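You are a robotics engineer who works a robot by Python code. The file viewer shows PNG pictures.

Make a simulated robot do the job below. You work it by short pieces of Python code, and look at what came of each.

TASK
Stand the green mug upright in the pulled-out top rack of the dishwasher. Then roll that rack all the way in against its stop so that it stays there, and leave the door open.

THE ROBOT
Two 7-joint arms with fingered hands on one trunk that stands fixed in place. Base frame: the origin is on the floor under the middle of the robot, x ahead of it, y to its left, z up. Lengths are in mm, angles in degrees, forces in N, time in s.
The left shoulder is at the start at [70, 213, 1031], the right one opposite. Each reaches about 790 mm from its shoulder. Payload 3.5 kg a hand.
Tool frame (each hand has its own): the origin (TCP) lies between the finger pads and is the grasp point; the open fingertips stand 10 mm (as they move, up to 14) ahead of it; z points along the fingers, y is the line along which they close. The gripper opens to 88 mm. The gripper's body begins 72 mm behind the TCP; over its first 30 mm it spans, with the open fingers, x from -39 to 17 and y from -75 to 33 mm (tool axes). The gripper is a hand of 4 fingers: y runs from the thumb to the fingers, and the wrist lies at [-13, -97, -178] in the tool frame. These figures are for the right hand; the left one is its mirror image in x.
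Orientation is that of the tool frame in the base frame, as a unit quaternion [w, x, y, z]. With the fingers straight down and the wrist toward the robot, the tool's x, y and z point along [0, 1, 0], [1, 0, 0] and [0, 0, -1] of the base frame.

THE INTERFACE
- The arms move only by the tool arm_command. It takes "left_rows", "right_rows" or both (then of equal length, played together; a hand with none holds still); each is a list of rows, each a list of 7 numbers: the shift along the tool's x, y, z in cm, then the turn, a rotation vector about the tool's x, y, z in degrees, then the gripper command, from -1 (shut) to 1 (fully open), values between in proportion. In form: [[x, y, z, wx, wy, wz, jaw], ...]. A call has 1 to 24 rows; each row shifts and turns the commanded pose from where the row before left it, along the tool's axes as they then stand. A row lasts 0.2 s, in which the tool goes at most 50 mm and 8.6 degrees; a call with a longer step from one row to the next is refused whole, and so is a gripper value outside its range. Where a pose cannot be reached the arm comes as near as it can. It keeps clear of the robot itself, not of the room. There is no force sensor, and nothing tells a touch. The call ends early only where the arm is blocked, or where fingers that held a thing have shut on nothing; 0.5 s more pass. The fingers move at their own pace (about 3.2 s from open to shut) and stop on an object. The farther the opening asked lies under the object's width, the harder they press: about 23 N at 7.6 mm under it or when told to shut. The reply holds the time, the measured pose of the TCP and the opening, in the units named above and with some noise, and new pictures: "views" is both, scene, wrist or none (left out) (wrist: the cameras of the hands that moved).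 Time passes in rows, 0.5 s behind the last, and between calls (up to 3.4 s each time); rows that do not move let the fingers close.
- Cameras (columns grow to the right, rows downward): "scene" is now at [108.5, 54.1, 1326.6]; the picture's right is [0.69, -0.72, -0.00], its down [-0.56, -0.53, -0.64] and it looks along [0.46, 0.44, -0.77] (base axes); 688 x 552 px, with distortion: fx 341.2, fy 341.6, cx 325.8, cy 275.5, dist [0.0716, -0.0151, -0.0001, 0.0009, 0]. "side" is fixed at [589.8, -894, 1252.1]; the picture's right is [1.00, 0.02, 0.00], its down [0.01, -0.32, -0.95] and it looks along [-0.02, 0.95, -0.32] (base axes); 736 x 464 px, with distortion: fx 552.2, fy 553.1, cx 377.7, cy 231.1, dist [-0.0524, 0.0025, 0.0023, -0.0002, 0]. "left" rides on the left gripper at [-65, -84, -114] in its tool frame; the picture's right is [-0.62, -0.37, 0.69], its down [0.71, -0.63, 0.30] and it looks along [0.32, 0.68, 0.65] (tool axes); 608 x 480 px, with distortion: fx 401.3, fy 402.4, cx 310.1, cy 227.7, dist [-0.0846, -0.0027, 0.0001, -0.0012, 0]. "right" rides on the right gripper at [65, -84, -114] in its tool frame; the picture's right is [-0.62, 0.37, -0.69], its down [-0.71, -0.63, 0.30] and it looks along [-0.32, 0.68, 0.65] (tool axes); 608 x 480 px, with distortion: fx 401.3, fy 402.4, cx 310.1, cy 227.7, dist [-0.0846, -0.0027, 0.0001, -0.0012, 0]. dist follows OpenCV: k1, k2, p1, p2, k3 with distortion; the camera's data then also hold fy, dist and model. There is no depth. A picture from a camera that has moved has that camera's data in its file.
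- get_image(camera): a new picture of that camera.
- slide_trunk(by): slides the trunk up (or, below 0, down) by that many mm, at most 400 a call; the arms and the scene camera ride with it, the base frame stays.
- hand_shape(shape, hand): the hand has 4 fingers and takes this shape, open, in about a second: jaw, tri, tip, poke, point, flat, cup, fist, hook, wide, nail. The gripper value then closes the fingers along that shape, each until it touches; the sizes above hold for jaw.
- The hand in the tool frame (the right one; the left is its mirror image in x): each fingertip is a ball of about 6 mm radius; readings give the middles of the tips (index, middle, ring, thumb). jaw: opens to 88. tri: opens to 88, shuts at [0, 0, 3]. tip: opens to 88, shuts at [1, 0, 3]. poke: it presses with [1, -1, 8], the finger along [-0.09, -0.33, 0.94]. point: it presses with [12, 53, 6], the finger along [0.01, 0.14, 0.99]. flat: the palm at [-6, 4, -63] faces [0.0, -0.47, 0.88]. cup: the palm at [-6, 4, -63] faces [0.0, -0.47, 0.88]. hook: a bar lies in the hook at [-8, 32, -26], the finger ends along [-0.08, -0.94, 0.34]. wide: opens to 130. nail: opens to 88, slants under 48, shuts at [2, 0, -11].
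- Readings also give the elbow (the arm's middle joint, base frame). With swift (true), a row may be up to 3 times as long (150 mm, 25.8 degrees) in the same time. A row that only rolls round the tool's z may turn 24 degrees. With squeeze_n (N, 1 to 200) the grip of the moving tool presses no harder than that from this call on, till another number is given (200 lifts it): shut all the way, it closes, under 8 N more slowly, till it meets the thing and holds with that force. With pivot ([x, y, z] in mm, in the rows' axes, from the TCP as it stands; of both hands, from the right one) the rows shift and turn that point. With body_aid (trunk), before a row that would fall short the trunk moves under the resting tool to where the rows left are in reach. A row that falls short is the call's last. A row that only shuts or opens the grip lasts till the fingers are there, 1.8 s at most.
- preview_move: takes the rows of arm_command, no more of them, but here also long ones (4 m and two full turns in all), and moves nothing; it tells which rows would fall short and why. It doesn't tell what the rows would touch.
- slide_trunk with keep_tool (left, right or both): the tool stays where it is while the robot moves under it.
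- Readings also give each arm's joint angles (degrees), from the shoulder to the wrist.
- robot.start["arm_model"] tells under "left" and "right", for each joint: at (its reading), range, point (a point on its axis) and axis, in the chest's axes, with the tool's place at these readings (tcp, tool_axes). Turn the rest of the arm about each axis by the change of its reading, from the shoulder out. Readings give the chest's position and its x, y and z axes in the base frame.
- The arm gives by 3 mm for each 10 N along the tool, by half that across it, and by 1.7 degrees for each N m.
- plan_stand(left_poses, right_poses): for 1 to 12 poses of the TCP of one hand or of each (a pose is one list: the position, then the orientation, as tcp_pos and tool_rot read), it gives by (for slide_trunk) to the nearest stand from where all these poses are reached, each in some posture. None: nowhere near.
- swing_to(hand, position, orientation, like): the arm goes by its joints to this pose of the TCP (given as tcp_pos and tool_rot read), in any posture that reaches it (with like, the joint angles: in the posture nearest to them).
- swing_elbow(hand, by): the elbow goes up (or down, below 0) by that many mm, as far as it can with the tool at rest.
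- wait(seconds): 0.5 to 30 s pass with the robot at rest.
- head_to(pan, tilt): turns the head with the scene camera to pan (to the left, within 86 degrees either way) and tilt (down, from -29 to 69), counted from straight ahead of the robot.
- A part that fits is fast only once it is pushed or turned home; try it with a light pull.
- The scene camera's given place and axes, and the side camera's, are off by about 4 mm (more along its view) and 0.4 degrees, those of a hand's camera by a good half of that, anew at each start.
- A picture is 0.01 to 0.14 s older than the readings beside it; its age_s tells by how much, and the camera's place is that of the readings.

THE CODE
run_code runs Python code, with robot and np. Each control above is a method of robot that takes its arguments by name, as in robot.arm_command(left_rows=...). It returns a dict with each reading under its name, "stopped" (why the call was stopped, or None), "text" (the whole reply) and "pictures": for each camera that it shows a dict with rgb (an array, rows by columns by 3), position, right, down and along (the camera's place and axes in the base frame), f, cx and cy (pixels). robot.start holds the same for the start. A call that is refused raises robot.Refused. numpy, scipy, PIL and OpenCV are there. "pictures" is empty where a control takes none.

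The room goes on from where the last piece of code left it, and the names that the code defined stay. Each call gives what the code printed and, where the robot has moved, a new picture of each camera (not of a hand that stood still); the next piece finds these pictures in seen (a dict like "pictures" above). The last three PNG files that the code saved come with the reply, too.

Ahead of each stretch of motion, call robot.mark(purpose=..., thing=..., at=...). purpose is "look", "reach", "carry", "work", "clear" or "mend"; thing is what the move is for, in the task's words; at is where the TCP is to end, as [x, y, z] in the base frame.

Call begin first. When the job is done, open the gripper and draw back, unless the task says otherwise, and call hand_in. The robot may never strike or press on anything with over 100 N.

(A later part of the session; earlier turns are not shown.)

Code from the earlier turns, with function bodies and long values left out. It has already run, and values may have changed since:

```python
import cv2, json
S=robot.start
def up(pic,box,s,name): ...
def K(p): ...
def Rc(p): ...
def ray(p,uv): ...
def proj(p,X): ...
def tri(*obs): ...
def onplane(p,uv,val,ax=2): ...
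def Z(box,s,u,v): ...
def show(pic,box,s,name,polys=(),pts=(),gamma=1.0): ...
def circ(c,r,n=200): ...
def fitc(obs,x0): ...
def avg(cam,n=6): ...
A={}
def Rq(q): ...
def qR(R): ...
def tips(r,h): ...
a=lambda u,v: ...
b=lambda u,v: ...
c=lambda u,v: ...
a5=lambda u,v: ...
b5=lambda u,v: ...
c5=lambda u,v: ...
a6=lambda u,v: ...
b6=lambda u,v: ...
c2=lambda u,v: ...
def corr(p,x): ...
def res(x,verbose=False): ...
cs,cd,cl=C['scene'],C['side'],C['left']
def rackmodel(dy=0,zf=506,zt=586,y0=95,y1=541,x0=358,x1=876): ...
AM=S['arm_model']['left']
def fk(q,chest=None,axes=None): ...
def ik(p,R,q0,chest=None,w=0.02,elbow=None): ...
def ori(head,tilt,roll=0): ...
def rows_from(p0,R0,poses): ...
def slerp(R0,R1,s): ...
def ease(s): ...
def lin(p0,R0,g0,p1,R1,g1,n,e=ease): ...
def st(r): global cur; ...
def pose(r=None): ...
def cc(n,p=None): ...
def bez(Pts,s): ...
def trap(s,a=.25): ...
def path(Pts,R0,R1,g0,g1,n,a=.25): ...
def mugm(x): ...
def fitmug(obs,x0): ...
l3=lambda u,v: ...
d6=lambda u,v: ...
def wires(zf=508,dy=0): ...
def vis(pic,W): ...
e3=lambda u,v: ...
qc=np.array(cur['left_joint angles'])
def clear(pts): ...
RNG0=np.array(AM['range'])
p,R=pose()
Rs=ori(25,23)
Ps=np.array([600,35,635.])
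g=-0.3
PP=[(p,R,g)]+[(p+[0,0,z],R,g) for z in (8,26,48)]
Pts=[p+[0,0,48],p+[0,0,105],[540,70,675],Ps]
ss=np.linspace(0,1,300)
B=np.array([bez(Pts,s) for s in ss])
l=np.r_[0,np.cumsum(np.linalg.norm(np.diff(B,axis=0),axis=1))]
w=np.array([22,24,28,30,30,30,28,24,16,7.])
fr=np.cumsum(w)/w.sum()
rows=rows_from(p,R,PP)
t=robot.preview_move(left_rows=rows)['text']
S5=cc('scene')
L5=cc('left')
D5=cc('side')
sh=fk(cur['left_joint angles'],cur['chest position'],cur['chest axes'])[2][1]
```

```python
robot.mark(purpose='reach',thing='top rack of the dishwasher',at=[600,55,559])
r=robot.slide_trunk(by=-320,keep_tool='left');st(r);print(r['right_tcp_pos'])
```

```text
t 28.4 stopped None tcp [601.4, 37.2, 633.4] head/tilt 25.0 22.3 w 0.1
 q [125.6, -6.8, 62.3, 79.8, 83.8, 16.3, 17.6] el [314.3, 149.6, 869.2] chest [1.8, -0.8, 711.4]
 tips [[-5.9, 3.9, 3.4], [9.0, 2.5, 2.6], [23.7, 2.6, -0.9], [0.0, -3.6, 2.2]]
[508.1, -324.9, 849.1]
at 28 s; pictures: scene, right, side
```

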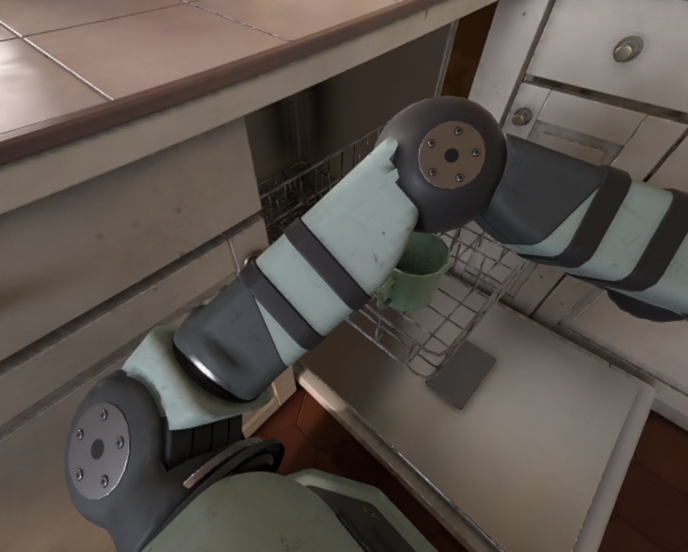

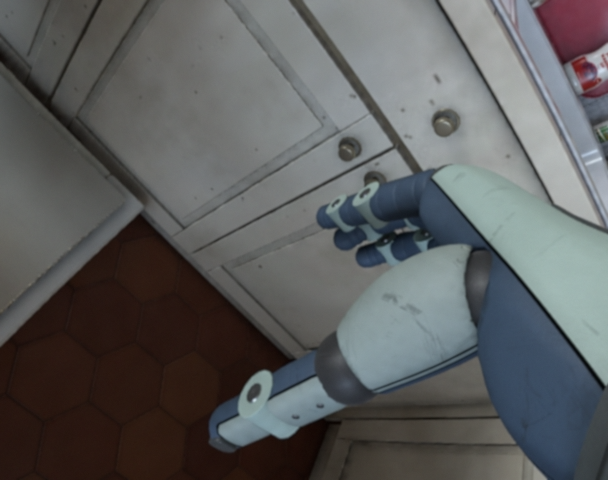

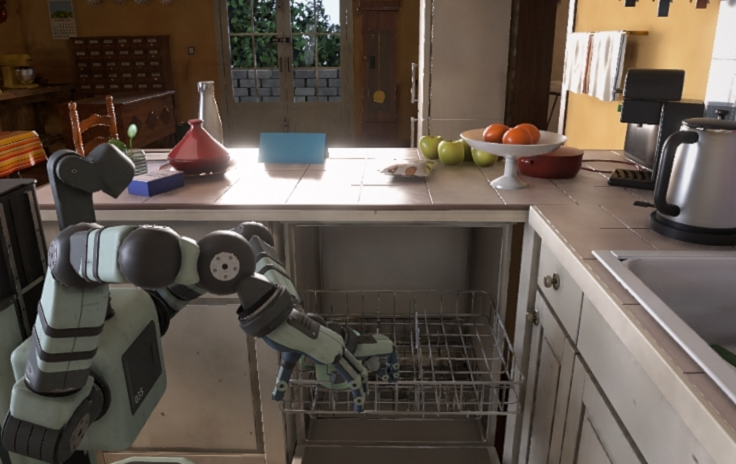

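```python
RNG=RNG0+[1,-1]
ring=np.array([26,17,-23.])  # middle link of the ring finger, tool frame
def pushpose(yr,X=598,h0=25,h1=86,tilt=23):
    s=np.clip((yr-92)/(470-92),0,1);R=ori(h0+(h1-h0)*s,tilt)
    return np.array([X,yr-11,586])-R@ring,R
p,R=pose();ch=np.array(cur['chest position'])
for X in (598,612):
    q=np.array(cur['left_joint angles'])
    for yr in [75,92,130,170,210,250,290,330,370,410,450,490,510]:
        P,Rr=pushpose(yr,X);q,e=ik(P,Rr,q,ch);pts=fk(q,ch)[2]
        print(yr,P,round(e,1),q,'el',pts[3],'w5',pts[4],clear(pts))
    print(robot.preview_move(left_rows=rows_from(p,R,[(*pushpose(y,X),-1) for y in [75,92,130,170,210,250,290,330,370,410,450,490,510]]))['text'])
```

```text
75 [603.   37.6 558.2] 0.0 [117.   -9.4  56.8  80.2  81.2  22.9  24.1] el [333.  139.7 827.6] w5 [418.  -47.3 739.6] (173, 159)
92 [603.   54.6 558.2] 0.0 [117.6  -6.4  56.3  83.7  80.8  24.   24.6] el [334.8 154.9 831.9] w5 [419.3 -30.6 740.2] (165, 154)
130 [605.7  93.3 558.2] 0.0 [117.6  -4.   54.4  83.8  83.   22.5  27.6] el [337.  167.4 832.3] w5 [431.  -12.4 738.7] (157, 151)
170 [608.6 134.3 558.2] 0.0 [118.7  -2.5  49.9  83.7  83.   19.1  30.6] el [336.4 176.5 836.4] w5 [443.6   8.2 735.9] (149, 148)
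210 [611.3 175.7 558.2] 0.0 [119.1  -0.8  45.9  82.4  83.   16.2  32.3] el [337.1 186.8 837.6] w5 [458.8  30.9 733.5] (140, 145)
250 [613.8 217.3 558.2] 0.0 [119.    1.   42.2  79.9  83.   13.6  33. ] el [338.6 197.6 835.9] w5 [476.1  55.6 731.5] (129, 142)
290 [616.2 259.2 558.2] 0.0 [118.2   2.9  38.7  76.1  83.   11.1  32.5] el [341.  208.6 831.4] w5 [495.   82.5 729.7] (119, 139)
330 [618.3 301.4 558.2] 0.0 [116.8   4.6  35.5  70.6  83.    8.7  31. ] el [344.3 218.9 823.6] w5 [515.4 111.5 727.9] (112, 132)
370 [620.1 343.8 558.2] 0.0 [114.5   6.1  32.4  63.   83.    6.1  28.3] el [348.6 227.5 811.5] w5 [536.8 142.7 725.9] (108, 124)
410 [621.7 386.4 558.2] 0.0 [110.9   6.8  28.8  52.3  82.8   2.6  24. ] el [354.2 232.6 792.8] w5 [558.7 175.6 722.8] (113, 119)
450 [623.  429.1 558.2] 0.0 [104.3   5.5  22.2  35.1  82.   -4.9  17. ] el [362.1 229.  758.5] w5 [580.4 208.7 714.9] (138, 123)
490 [623.5 470.5 558.2] 0.1 [ 98.1   4.    2.6  23.6  75.4 -23.9  16.4] el [365.5 230.7 724.2] w5 [586.4 242.6 692.7] (164, 121)
510 [623.5 490.5 558.2] 0.0 [ 97.    5.5  -1.2  22.   72.3 -27.   16.8] el [364.9 240.6 718.6] w5 [585.3 262.5 689. ] (163, 112)
every row is in reach
left fingertips at the last pose, as now bent (base frame): [[628.0, 495.0, 555.0], [614.0, 494.0, 555.0], [600.0, 494.0, 558.0], [623.0, 488.0, 554.0]]
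75 [617.   37.6 558.2] 0.0 [116.   -9.8  55.8  76.1  79.   22.6  20.5] el [334.5 137.9 822.8] w5 [431.4 -45.7 740. ] (175, 159)
92 [617.   54.6 558.2] 0.0 [116.7  -6.8  55.5  79.7  78.5  23.8  21. ] el [336.4 153.3 827.4] w5 [432.6 -28.9 740.7] (167, 155)
130 [619.7  93.3 558.2] 0.0 [116.4  -4.3  54.1  79.4  81.2  22.8  23.7] el [339.4 166.2 826.4] w5 [444.8 -10.8 739.6] (159, 151)
170 [622.6 134.3 558.2] 0.0 [116.3  -2.   51.8  78.5  83.   21.1  26. ] el [341.4 178.6 825.8] w5 [459.   10.1 738. ] (150, 148)
210 [625.3 175.7 558.2] 0.0 [116.8  -0.5  47.5  77.   83.   17.8  27.9] el [341.8 187.7 827.1] w5 [473.8  32.4 735.4] (141, 145)
250 [627.8 217.3 558.2] 0.0 [116.6   1.1  43.7  74.2  83.   15.   28.6] el [343.3 197.3 825.3] w5 [490.8  56.9 733.2] (132, 142)
290 [630.2 259.2 558.2] 0.0 [115.8   2.7  40.2  70.   83.   12.3  28.2] el [345.6 206.8 820.3] w5 [509.5  83.6 731.1] (124, 140)
330 [632.3 301.4 558.2] 0.0 [114.1   4.1  36.9  63.9  83.    9.7  26.5] el [349.  215.3 811.4] w5 [529.6 112.4 729.1] (119, 135)
370 [634.1 343.8 558.2] 0.0 [111.4   5.1  33.8  55.1  83.    6.8  23.3] el [353.6 221.7 797.1] w5 [550.7 143.3 726.7] (120, 129)
410 [635.7 386.4 558.2] 0.0 [106.9   4.8  29.5  42.   82.6   2.2  18. ] el [359.6 222.4 773.3] w5 [572.2 175.5 722.5] (133, 129)
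450 [637.  429.1 558.2] 0.1 [ 98.4  -0.2   3.6  24.5  76.3 -23.7  17. ] el [366.  208.7 726.3] w5 [586.9 203.7 693.1] (176, 139)
490 [637.5 470.5 558.2] 0.0 [ 94.6   0.7 -20.1  22.5  63.2 -44.4  28. ] el [366.  225.3 708.2] w5 [585.3 247.9 671.2] (174, 127)
510 [637.5 490.5 558.2] 0.0 [ 94.    2.8 -22.5  21.4  59.6 -45.6  29.6] el [365.2 237.4 705.3] w5 [583.7 268.8 670.3] (174, 115)
every row is in reach
left fingertips at the last pose, as now bent (base frame): [[642.0, 495.0, 555.0], [628.0, 494.0, 555.0], [614.0, 494.0, 559.0], [637.0, 488.0, 554.0]]
at 28 s; pictures: scene, side
```

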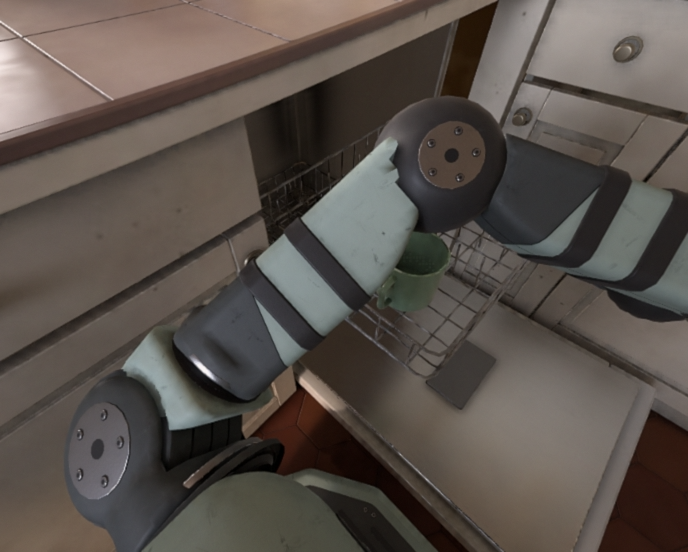

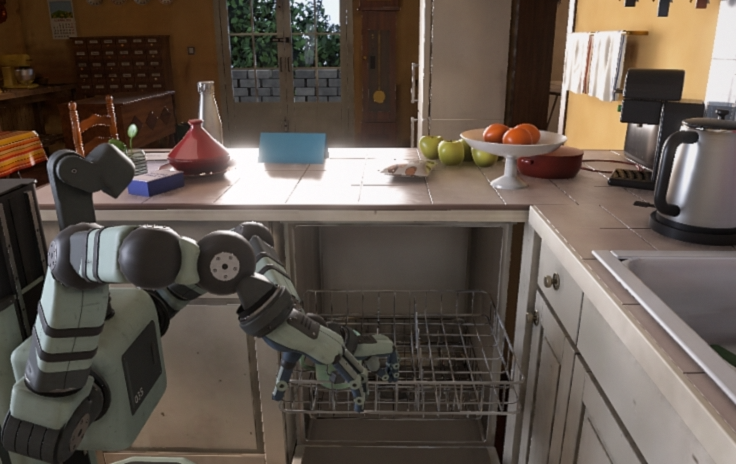

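```python
pp=lambda y:pushpose(y,600,25,81)
p,R=pose();P1,R1=pp(80)
PP=[(p+(P1-p)*np.array([f,f*f,f]),slerp(R,R1,f),-1) for f in (.12,.38,.68,.9,1)]
PP+=[(*pp(y),-1) for y in (87,93,99,107,118,132,148,166,184,202,220,236,249,257,260)]
robot.mark(purpose='work',thing='top rack of the dishwasher',at=[float(v) for v in pp(492)[0]])
r=robot.arm_command(left_rows=rows_from(p,R,PP),views='both');st(r);print(PP[-1][0])
print(clear(fk(cur['left_joint angles'],cur['chest position'],cur['chest axes'])[2]))
L6=cc('left',r['pictures']['left']);D6=cc('side',avg('side',3)[0])
show(D6,(260,200,550,464),4,'a.png',polys=rackmodel(dy=168,x0=355,x1=885,zf=508),gamma=.65)
```

```text
t 32.9 stopped None tcp [616.9, 227.2, 557.9] head/tilt 49.7 23.2 w 0.1
 q [125.3, -4.9, 28.5, 85.2, 70.8, 5.2, 38.4] el [326.0, 172.1, 859.7] chest [2.5, -1.2, 710.7]
 tips [[-5.2, 5.2, 4.6], [9.0, 2.5, 2.6], [23.2, 2.4, -0.1], [0.0, -3.6, 2.2]]
[615.6 227.2 558.2]
(147, 150)
at 33 s; pictures: scene, left, side, a.png
```

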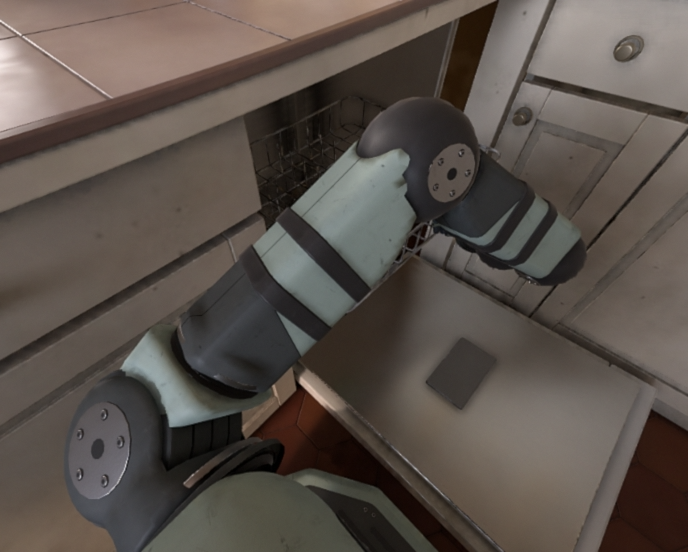

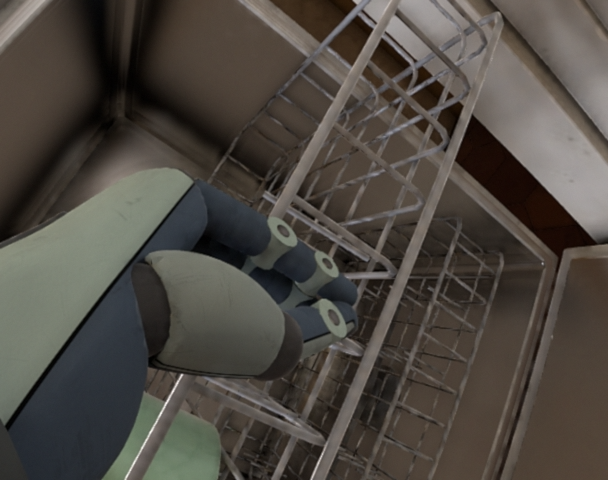

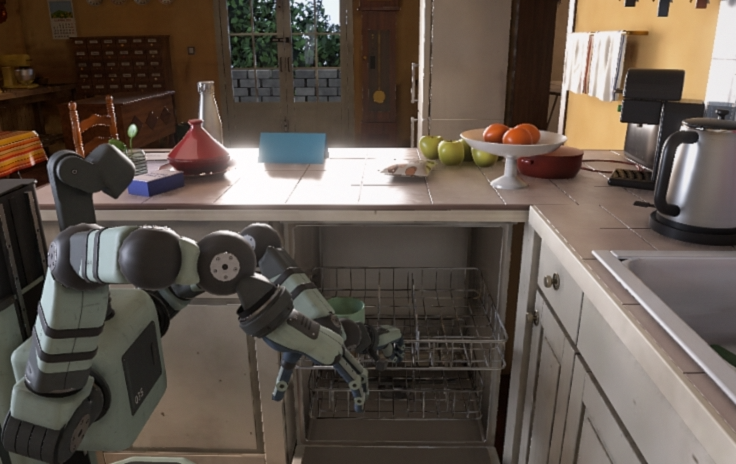

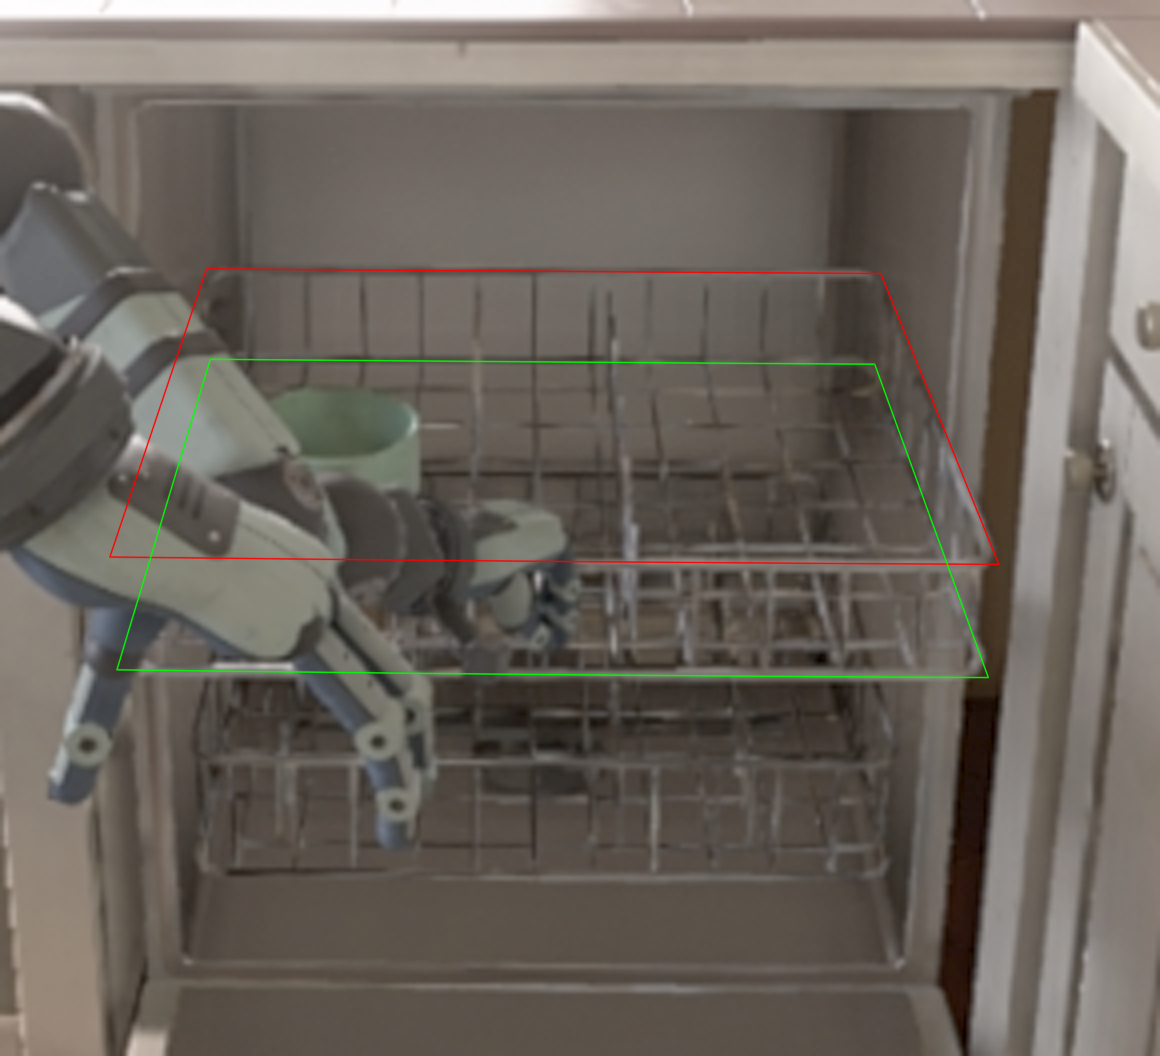

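```python
ch=np.array(cur['chest position']);q=np.array(cur['left_joint angles'])
def pp2(y):
    s=np.clip((y-260)/(455-260),0,1);R=ori(49.9+(84-49.9)*s,23)
    return np.array([600,y-11,586])-R@ring,R
for yr in [290,330,370,410,450,490,510]:
    P,Rr=pp2(yr);q,e=ik(P,Rr,q,ch);pts=fk(q,ch)[2]
    print(yr,P,round(e,1),q,'el',pts[3],'w5',pts[4],clear(pts))
def linex(o1,o2):
    # y,z of a wire that runs along x, from a point on it in two cameras
    (a1,d1),(a2,d2)=ray(*o1),ray(*o2)
    t=np.linalg.solve(np.c_[d1[1:],-d2[1:]],a2[1:]-a1[1:]);return (a1+t[0]*d1)[1:].round(1)
b4=lambda u,v:Z((260,200),4,u,v)
print('lower top',linex((L6,(428,320)),(D6,b4(600,763))),'lower bot',linex((L6,(474,348)),(D6,b4(600,876))))
print('upper top',linex((L6,(340,100)),(D6,b4(800,566))),'upper bot',linex((L6,(432,200)),(D6,b4(800,676))))
show(L6,(300,0,608,480),3,'a.png',gamma=.7)
```

```text
290 [617.5 258.7 558.2] 0.0 [123.6  -3.1  26.3  81.4  71.7   2.9  37.6] el [329.8 182.6 851.9] w5 [483.4  84.3 722.7] (141, 147)
330 [619.9 301.  558.2] 0.0 [121.2  -1.   23.2  75.5  73.   -0.   36.2] el [336.5 194.6 840.8] w5 [505.3 111.2 720.2] (132, 143)
370 [621.9 343.5 558.2] 0.0 [118.    0.7  19.9  67.6  74.1  -3.5  33.7] el [343.9 205.1 825.4] w5 [528.3 140.5 716.9] (124, 140)
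410 [623.6 386.3 558.2] 0.0 [113.5   1.9  15.7  56.8  75.   -8.4  29.9] el [352.3 213.1 803. ] w5 [552.2 172.  711.9] (125, 137)
450 [625.  429.3 558.2] 0.0 [106.    1.7   7.7  40.3  75.3 -17.8  24.4] el [362.1 216.  764.8] w5 [576.  205.2 701. ] (143, 135)
490 [625.2 469.7 558.2] 0.0 [103.8   5.    4.1  35.4  71.9 -19.7  21.7] el [363.1 234.7 753. ] w5 [579.6 244.2 698.4] (138, 118)
510 [625.2 489.7 558.2] 0.0 [102.8   6.7   2.5  33.2  69.8 -20.5  20.5] el [362.9 244.6 747.7] w5 [579.8 264.  697.3] (136, 108)
lower top [468.3 300.9] lower bot [496.8 180. ]
upper top [259.  586.1] upper bot [275.6 499.8]
at 33 s; pictures: a.png
```

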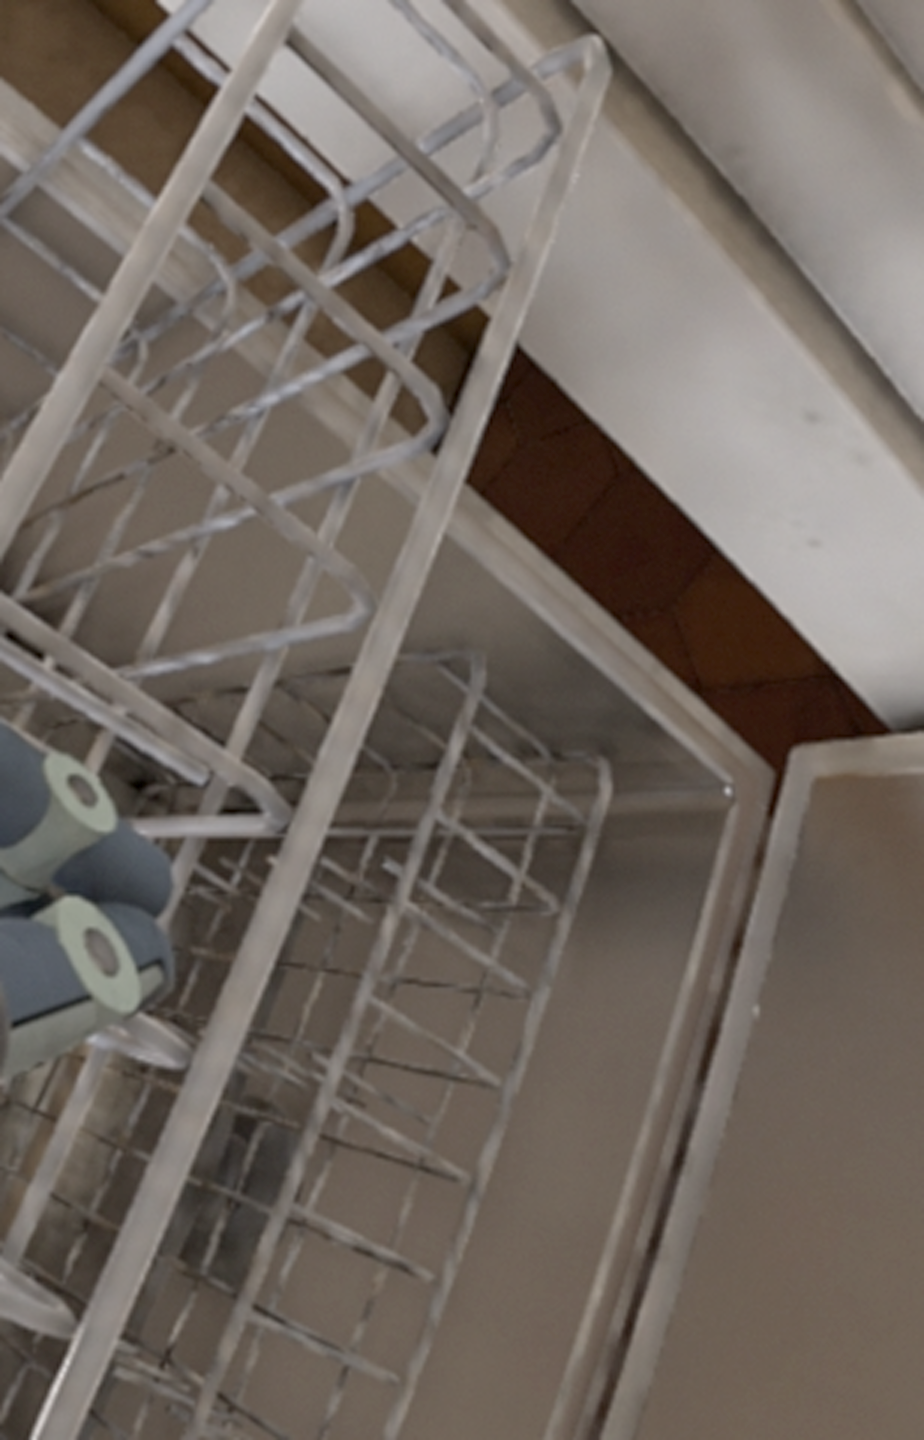

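```python
f3=lambda u,v:Z((300,0),3,u,v)
print(onplane(L6,f3(480,655),879,0),onplane(L6,f3(603,762),879,0),onplane(L6,f3(728,790),891,0))
p,R=pose()
PP=[(*pp2(y),-1) for y in (264,273,287,304,323,342,361,380,398,415,430,443,453,460,463)]
r=robot.arm_command(left_rows=rows_from(p,R,PP),views='both');st(r);print(PP[-1][0])
print(clear(fk(cur['left_joint angles'],cur['chest position'],cur['chest axes'])[2]))
L7=cc('left',avg('left',3)[0]);D7=cc('side',avg('side',4)[0]);cur7=cur
show(D7,(260,200,550,464),4,'a.png',polys=rackmodel(dy=368,x0=355,x1=885,zf=508),gamma=.65)
show(L7,(0,0,608,480),2,'b.png',polys=vis(L7,rackmodel(dy=368,x0=355,x1=885,zf=508)),gamma=.7)
```

```text
[879.  499.9 282.7] [879.  501.6 181.7] [891.  466.4 128.9]
t 36.8 stopped None tcp [623.1, 441.6, 556.7] head/tilt 84.2 22.9 w 0.1
 q [107.3, 1.0, 1.0, 44.1, 70.6, -22.7, 29.1] el [361.8, 214.8, 772.8] chest [1.4, -1.1, 710.7]
 tips [[-6.0, 3.5, 3.8], [9.0, 2.5, 2.6], [23.2, 2.4, -0.1], [0.0, -3.6, 2.2]]
[625.2 442.7 558.2]
(140, 134)
at 37 s; pictures: scene, left, side, a.png, b.png
```

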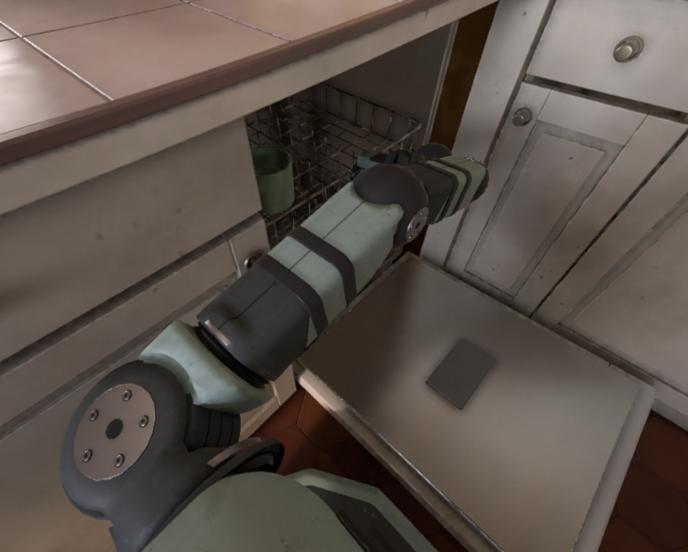

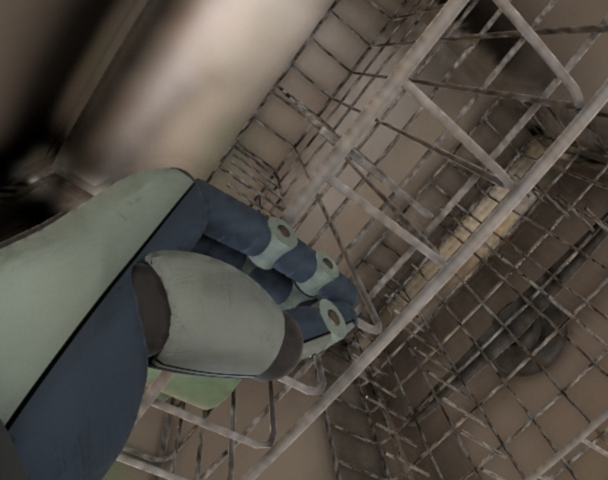

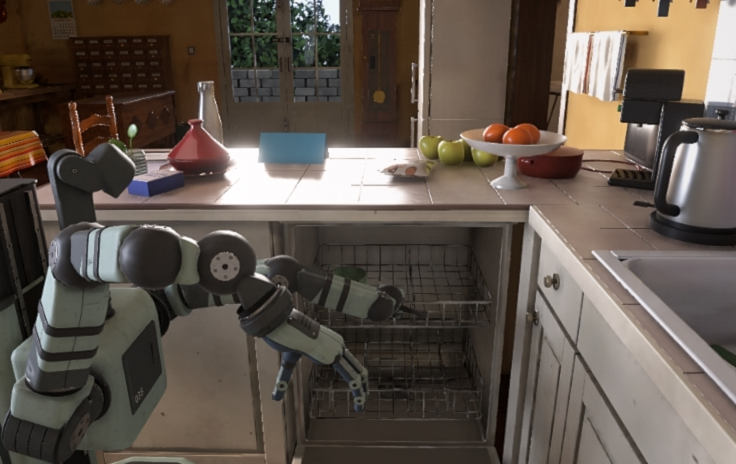

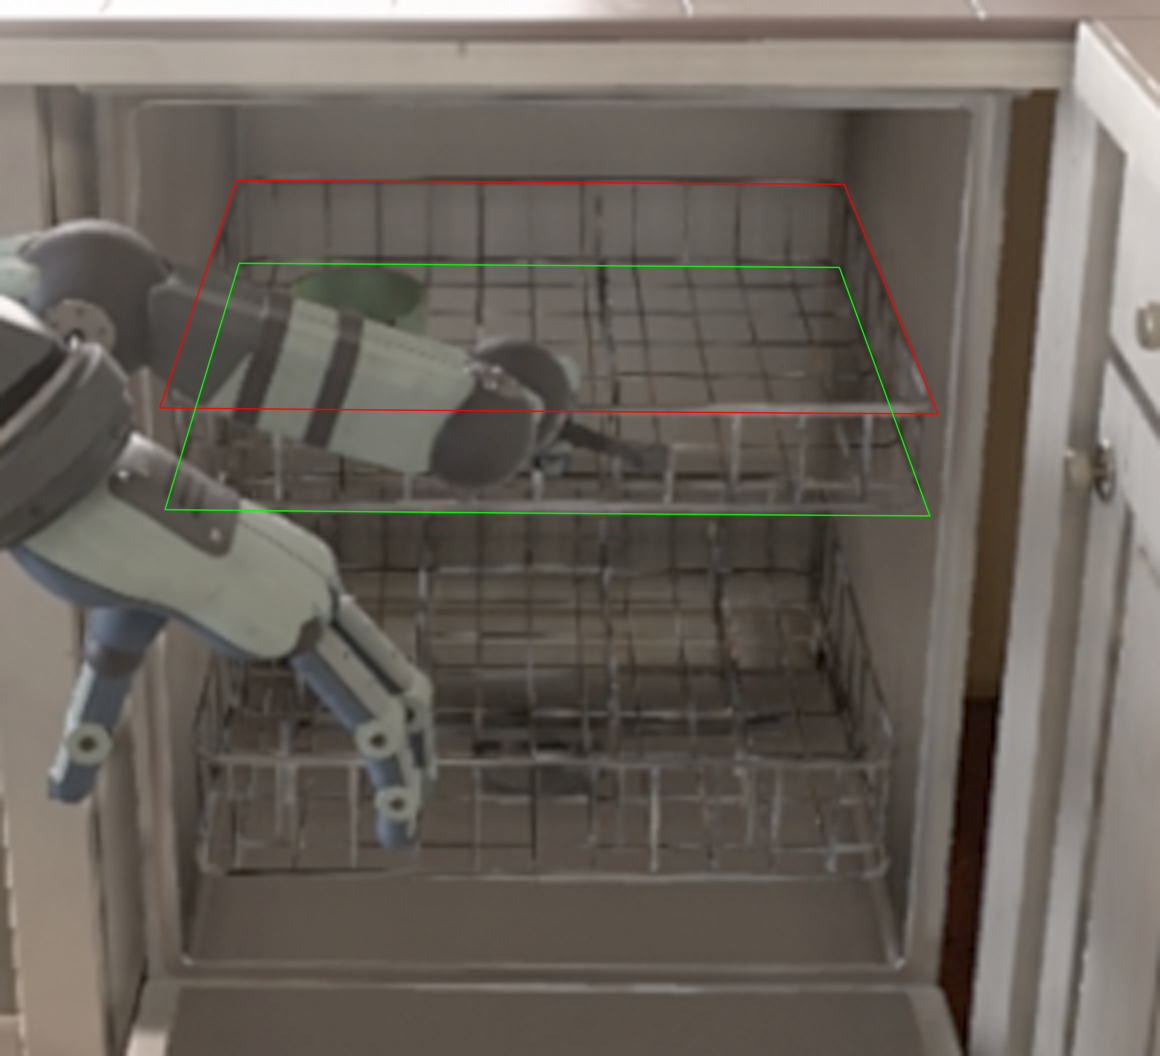

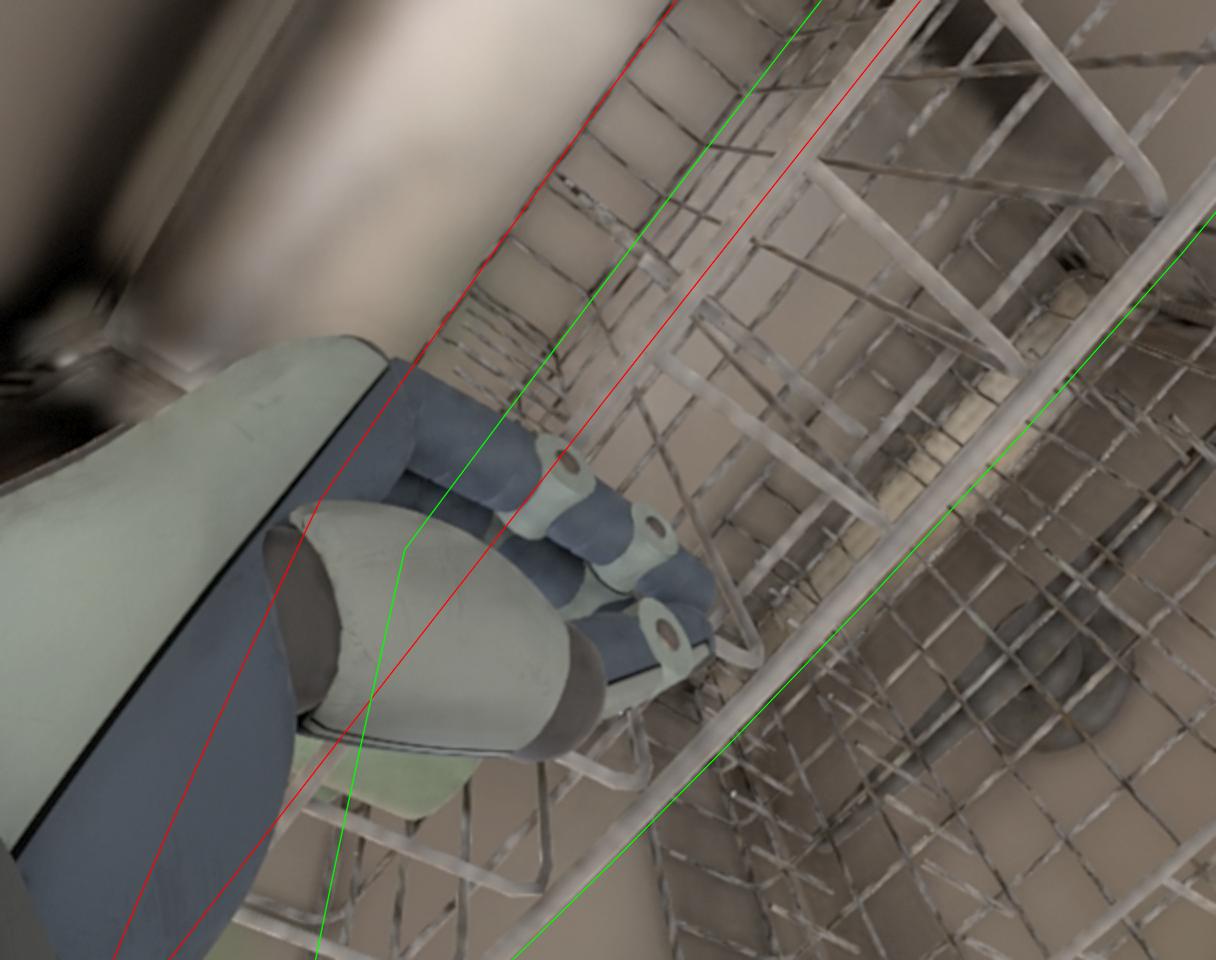

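```python
print('lower front',onplane(L7,(570,446),283))
def raily(D):
    g=D['rgb'].astype(float).mean(2)
    from scipy.ndimage import map_coordinates
    out=[]
    for z,lo,hi,sg in ((586,440,530,1),(508,440,530,1),(586,890,980,-1)):
        ys=np.arange(lo,hi,.25);xs=np.linspace(760,850,60);pr=[]
        for y in ys:
            uv=proj(D,np.c_[xs,np.full(60,y),np.full(60,z)]);pr.append(map_coordinates(g,[uv[:,1],uv[:,0]],order=1).mean())
        from scipy.ndimage import gaussian_filter1d
        pr=gaussian_filter1d(sg*np.array(pr),16,mode='nearest');out.append(float(ys[np.argmax(pr)]))
    return out
print('before',raily(D7),cur['left_tcp_pos'])
p,R=pose()
r=robot.arm_command(left_rows=rows_from(p,R,[(p+[0,y,0],R,-1) for y in (4,10,16,21,24)]),views='none');st(r)
D8=cc('side',avg('side',5)[0]);print('after',raily(D8))
```

```text
lower front [602.3 491.2 283. ]
before [467.75, 474.25, 921.25] [623.1, 441.6, 556.7]
t 38.2 stopped None tcp [622.8, 466.6, 557.1] head/tilt 84.2 22.9 w 0.1
 q [106.8, 3.4, -0.3, 42.8, 68.4, -22.3, 28.0] el [360.9, 228.6, 767.5] chest [1.4, -1.1, 710.6]
 tips [[-6.0, 3.5, 3.8], [8.8, 0.9, 2.7], [23.2, 2.4, -0.1], [0.0, -3.6, 2.2]]
after [488.5, 494.25, 940.75]
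at 38 s; pictures: scene, left, side
```

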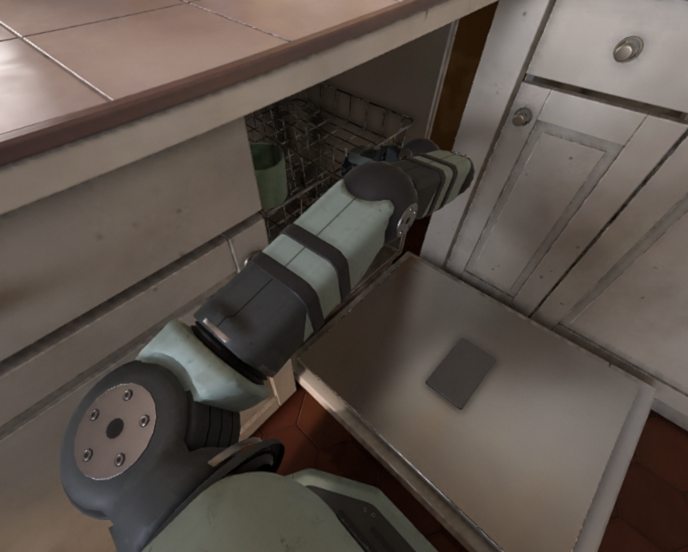

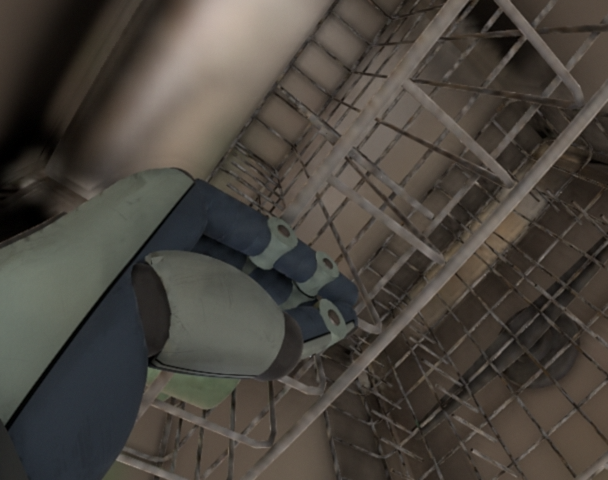

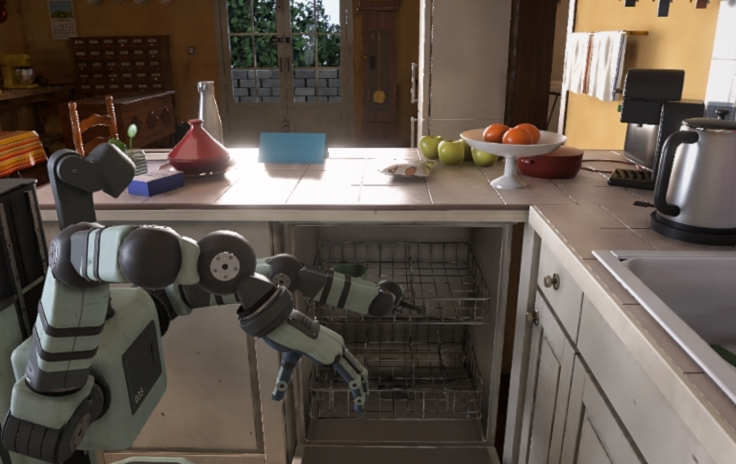

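```python
L8=cc('left',avg('left',4)[0]);S8=cc('scene',avg('scene',5)[0]);cur8=cur
from scipy.ndimage import map_coordinates
def shift_y(Pa,Pb,pts,rng):
    ga=cv2.GaussianBlur(Pa['rgb'].astype(np.float32).mean(2),(0,0),.8);gb=cv2.GaussianBlur(Pb['rgb'].astype(np.float32).mean(2),(0,0),.8)
    ga=ga-cv2.GaussianBlur(ga,(0,0),6);gb=gb-cv2.GaussianBlur(gb,(0,0),6)
    uv=proj(Pa,pts);va=map_coordinates(ga,[uv[:,1],uv[:,0]],order=1);sc_=[]
    for d_ in rng:
        uv=proj(Pb,pts+[0,d_,0]);sc_.append(np.corrcoef(va,map_coordinates(gb,[uv[:,1],uv[:,0]],order=1))[0,1])
    return round(float(rng[np.argmax(sc_)]),2),round(max(sc_),2)
front=lambda y:np.array([[x,y,z] for x in np.arange(640,760,1.) for z in np.arange(500,595,1.)])
def rel(La,Lb,y):
    Lb2=dict(La);Lb2['rgb']=Lb['rgb'];return shift_y(La,Lb2,front(y),np.arange(-15,15,.1))
print('rack vs hand',rel(L7,L8,467))
floor=lambda y:np.array([[x,y+yy,508] for x in np.arange(700,860,3.) for yy in np.arange(-10,460,2.)])
print('side',shift_y(D7,D8,floor(467),np.arange(0,40,.25)))
show(S8,(230,60,470,260),5,'a.png',gamma=.6)
```

```text
rack vs hand (-0.1, np.float64(0.8))
side (21.75, np.float64(0.62))
at 38 s; pictures: a.png
```

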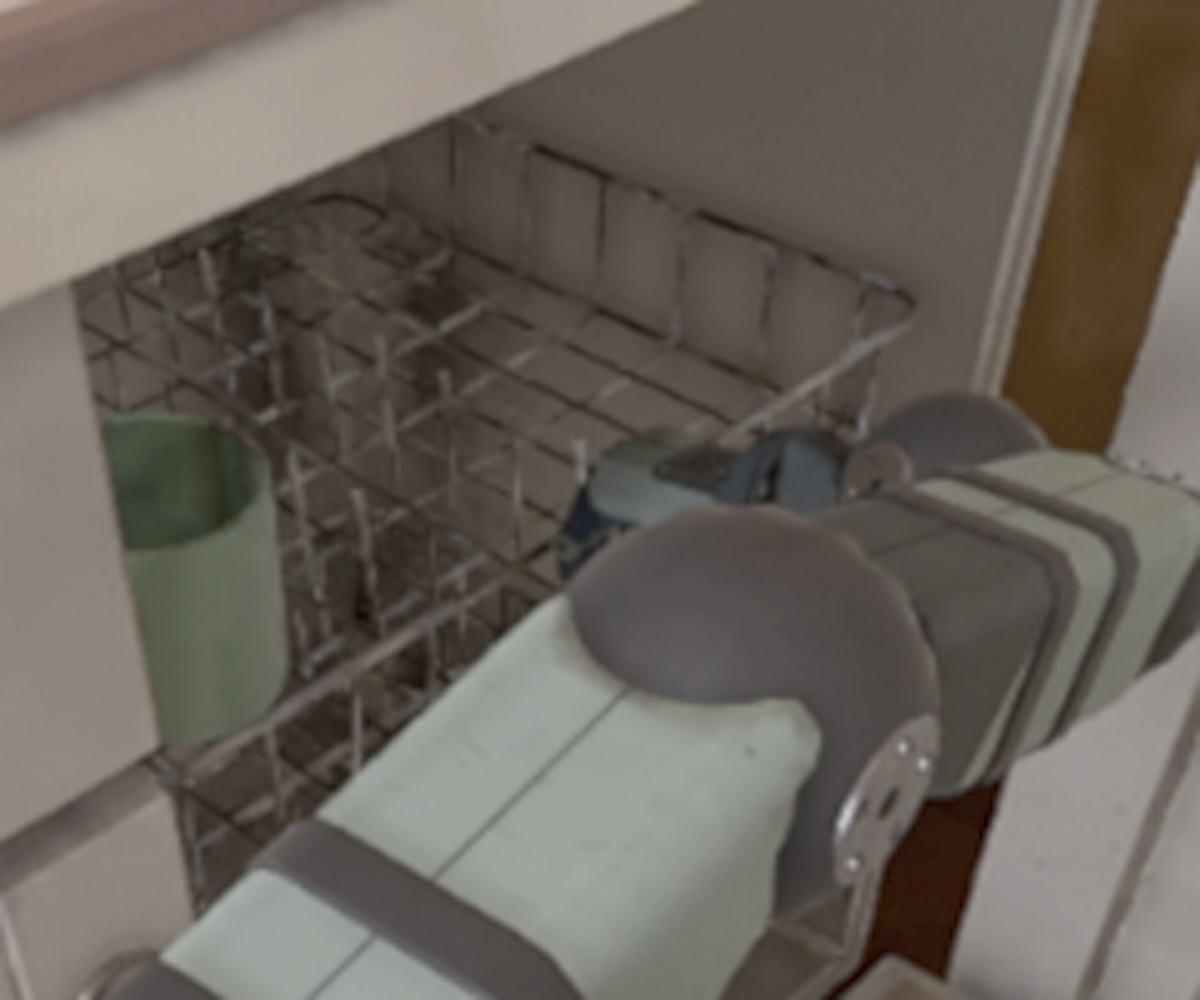

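```python
p,R=pose()
r=robot.arm_command(left_rows=rows_from(p,R,[(p+[0,y,0],R,-1) for y in (3,6,8.5,10)]),views='none');st(r)
D9=cc('side',avg('side',5)[0]);L9=cc('left',avg('left',4)[0]);S9=cc('scene',avg('scene',5)[0]);cur9=cur
rside=lambda y:np.array([[885,y+yy,z] for z in np.arange(505,595,2.) for yy in np.arange(-10,330,1.5)])
def relS(Sa,Sb,y):
    Sb2=dict(Sa);Sb2['rgb']=Sb['rgb']
    ref=np.array([[955,yy,z] for z in np.arange(600,800,3.) for yy in np.arange(100,330,2.)])
    return shift_y(Sa,Sb2,rside(y),np.arange(-15,30,.25)),shift_y(Sa,Sb2,ref,np.arange(-15,15,.25))
print('after',raily(D9),'side',shift_y(D8,D9,floor(489),np.arange(-10,30,.25)),'rack vs hand',rel(L8,L9,491),'scene',relS(S8,S9,489))
```

```text
t 39.4 stopped None tcp [625.3, 469.5, 560.0] head/tilt 84.0 23.7 w 0.1
 q [106.0, 3.5, -1.2, 41.3, 68.0, -22.7, 27.5] el [362.3, 230.1, 766.3] chest [1.5, -1.2, 711.4]
 tips [[-5.9, 4.7, 3.6], [8.3, -3.0, 1.9], [23.2, 2.4, -0.1], [0.2, -3.7, 2.4]]
after [488.5, 494.25, 940.75] side (0.0, np.float64(0.99)) rack vs hand (-7.7, np.float64(0.34)) scene ((1.25, np.float64(0.77)), (2.0, np.float64(0.99)))
at 39 s; pictures: scene, left, side
```

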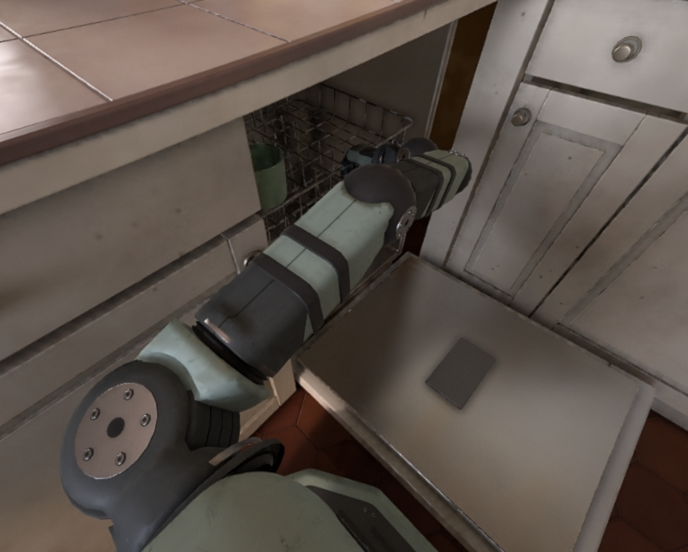

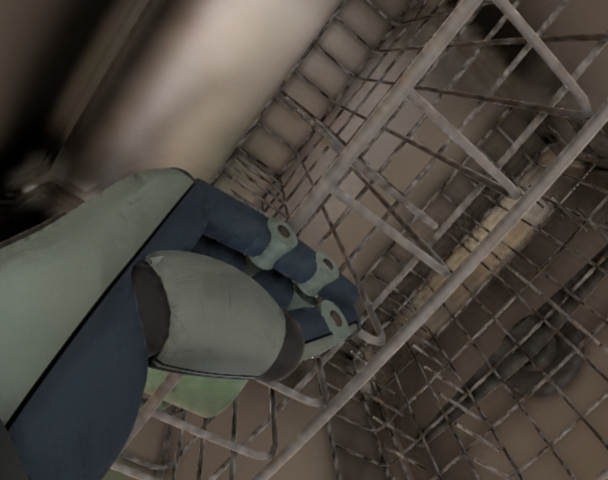

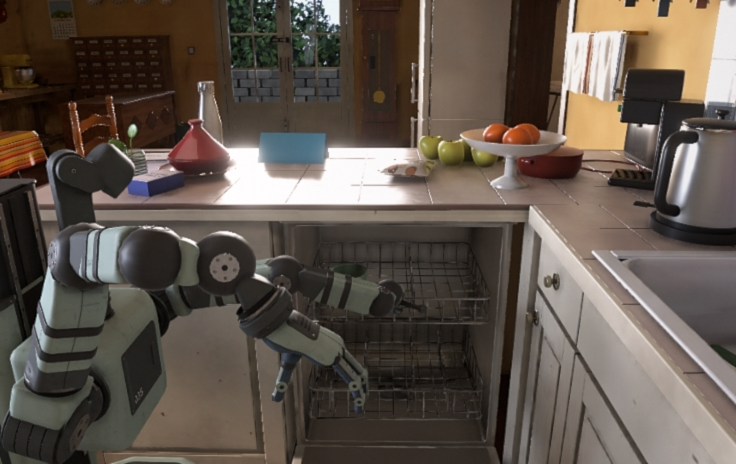

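```python
p,R=pose();Pe=np.array([615,250,575.]);Re=ori(55,23)
PP=lin(p,R,-1,Pe,Re,1,14)
PP=[(P,Rr,-1+2*np.clip((i-2)/11,0,1)) for i,(P,Rr,g) in enumerate(PP)]
robot.mark(purpose='clear',thing='top rack of the dishwasher',at=[float(v) for v in Pe])
r=robot.arm_command(left_rows=rows_from(p,R,PP),views='none');st(r)
D10=cc('side',avg('side',5)[0]);L10=cc('left',avg('left',4)[0]);S10=cc('scene',avg('scene',4)[0])
print('after',raily(D10),'side',shift_y(D9,D10,floor(489),np.arange(-40,20,.25)))
M=rackmodel(dy=394,x0=355,x1=885,zf=508)+[circ([480,221+395,612],54)]
show(D10,(260,200,550,464),4,'a.png',polys=M,gamma=.6)
show(L10,(0,0,608,480),2,'b.png',polys=vis(L10,M+rackmodel(dy=394,x0=355,x1=885,zf=184,zt=285)),gamma=.7)
```

```text
t 42.6 stopped None tcp [613.0, 256.6, 575.3] head/tilt 55.2 22.4 w 53.1
 q [128.9, -6.9, 20.7, 85.3, 66.0, -3.0, 40.9] el [313.0, 165.5, 871.7] chest [2.1, -0.7, 712.3]
 tips [[-5.0, 32.4, 3.6], [8.6, 32.9, 3.1], [22.6, 32.6, 1.2], [0.0, -33.5, 3.0]]
after [488.5, 495.0, 940.75] side (0.25, np.float64(0.97))
at 43 s; pictures: scene, left, side, a.png, b.png
```

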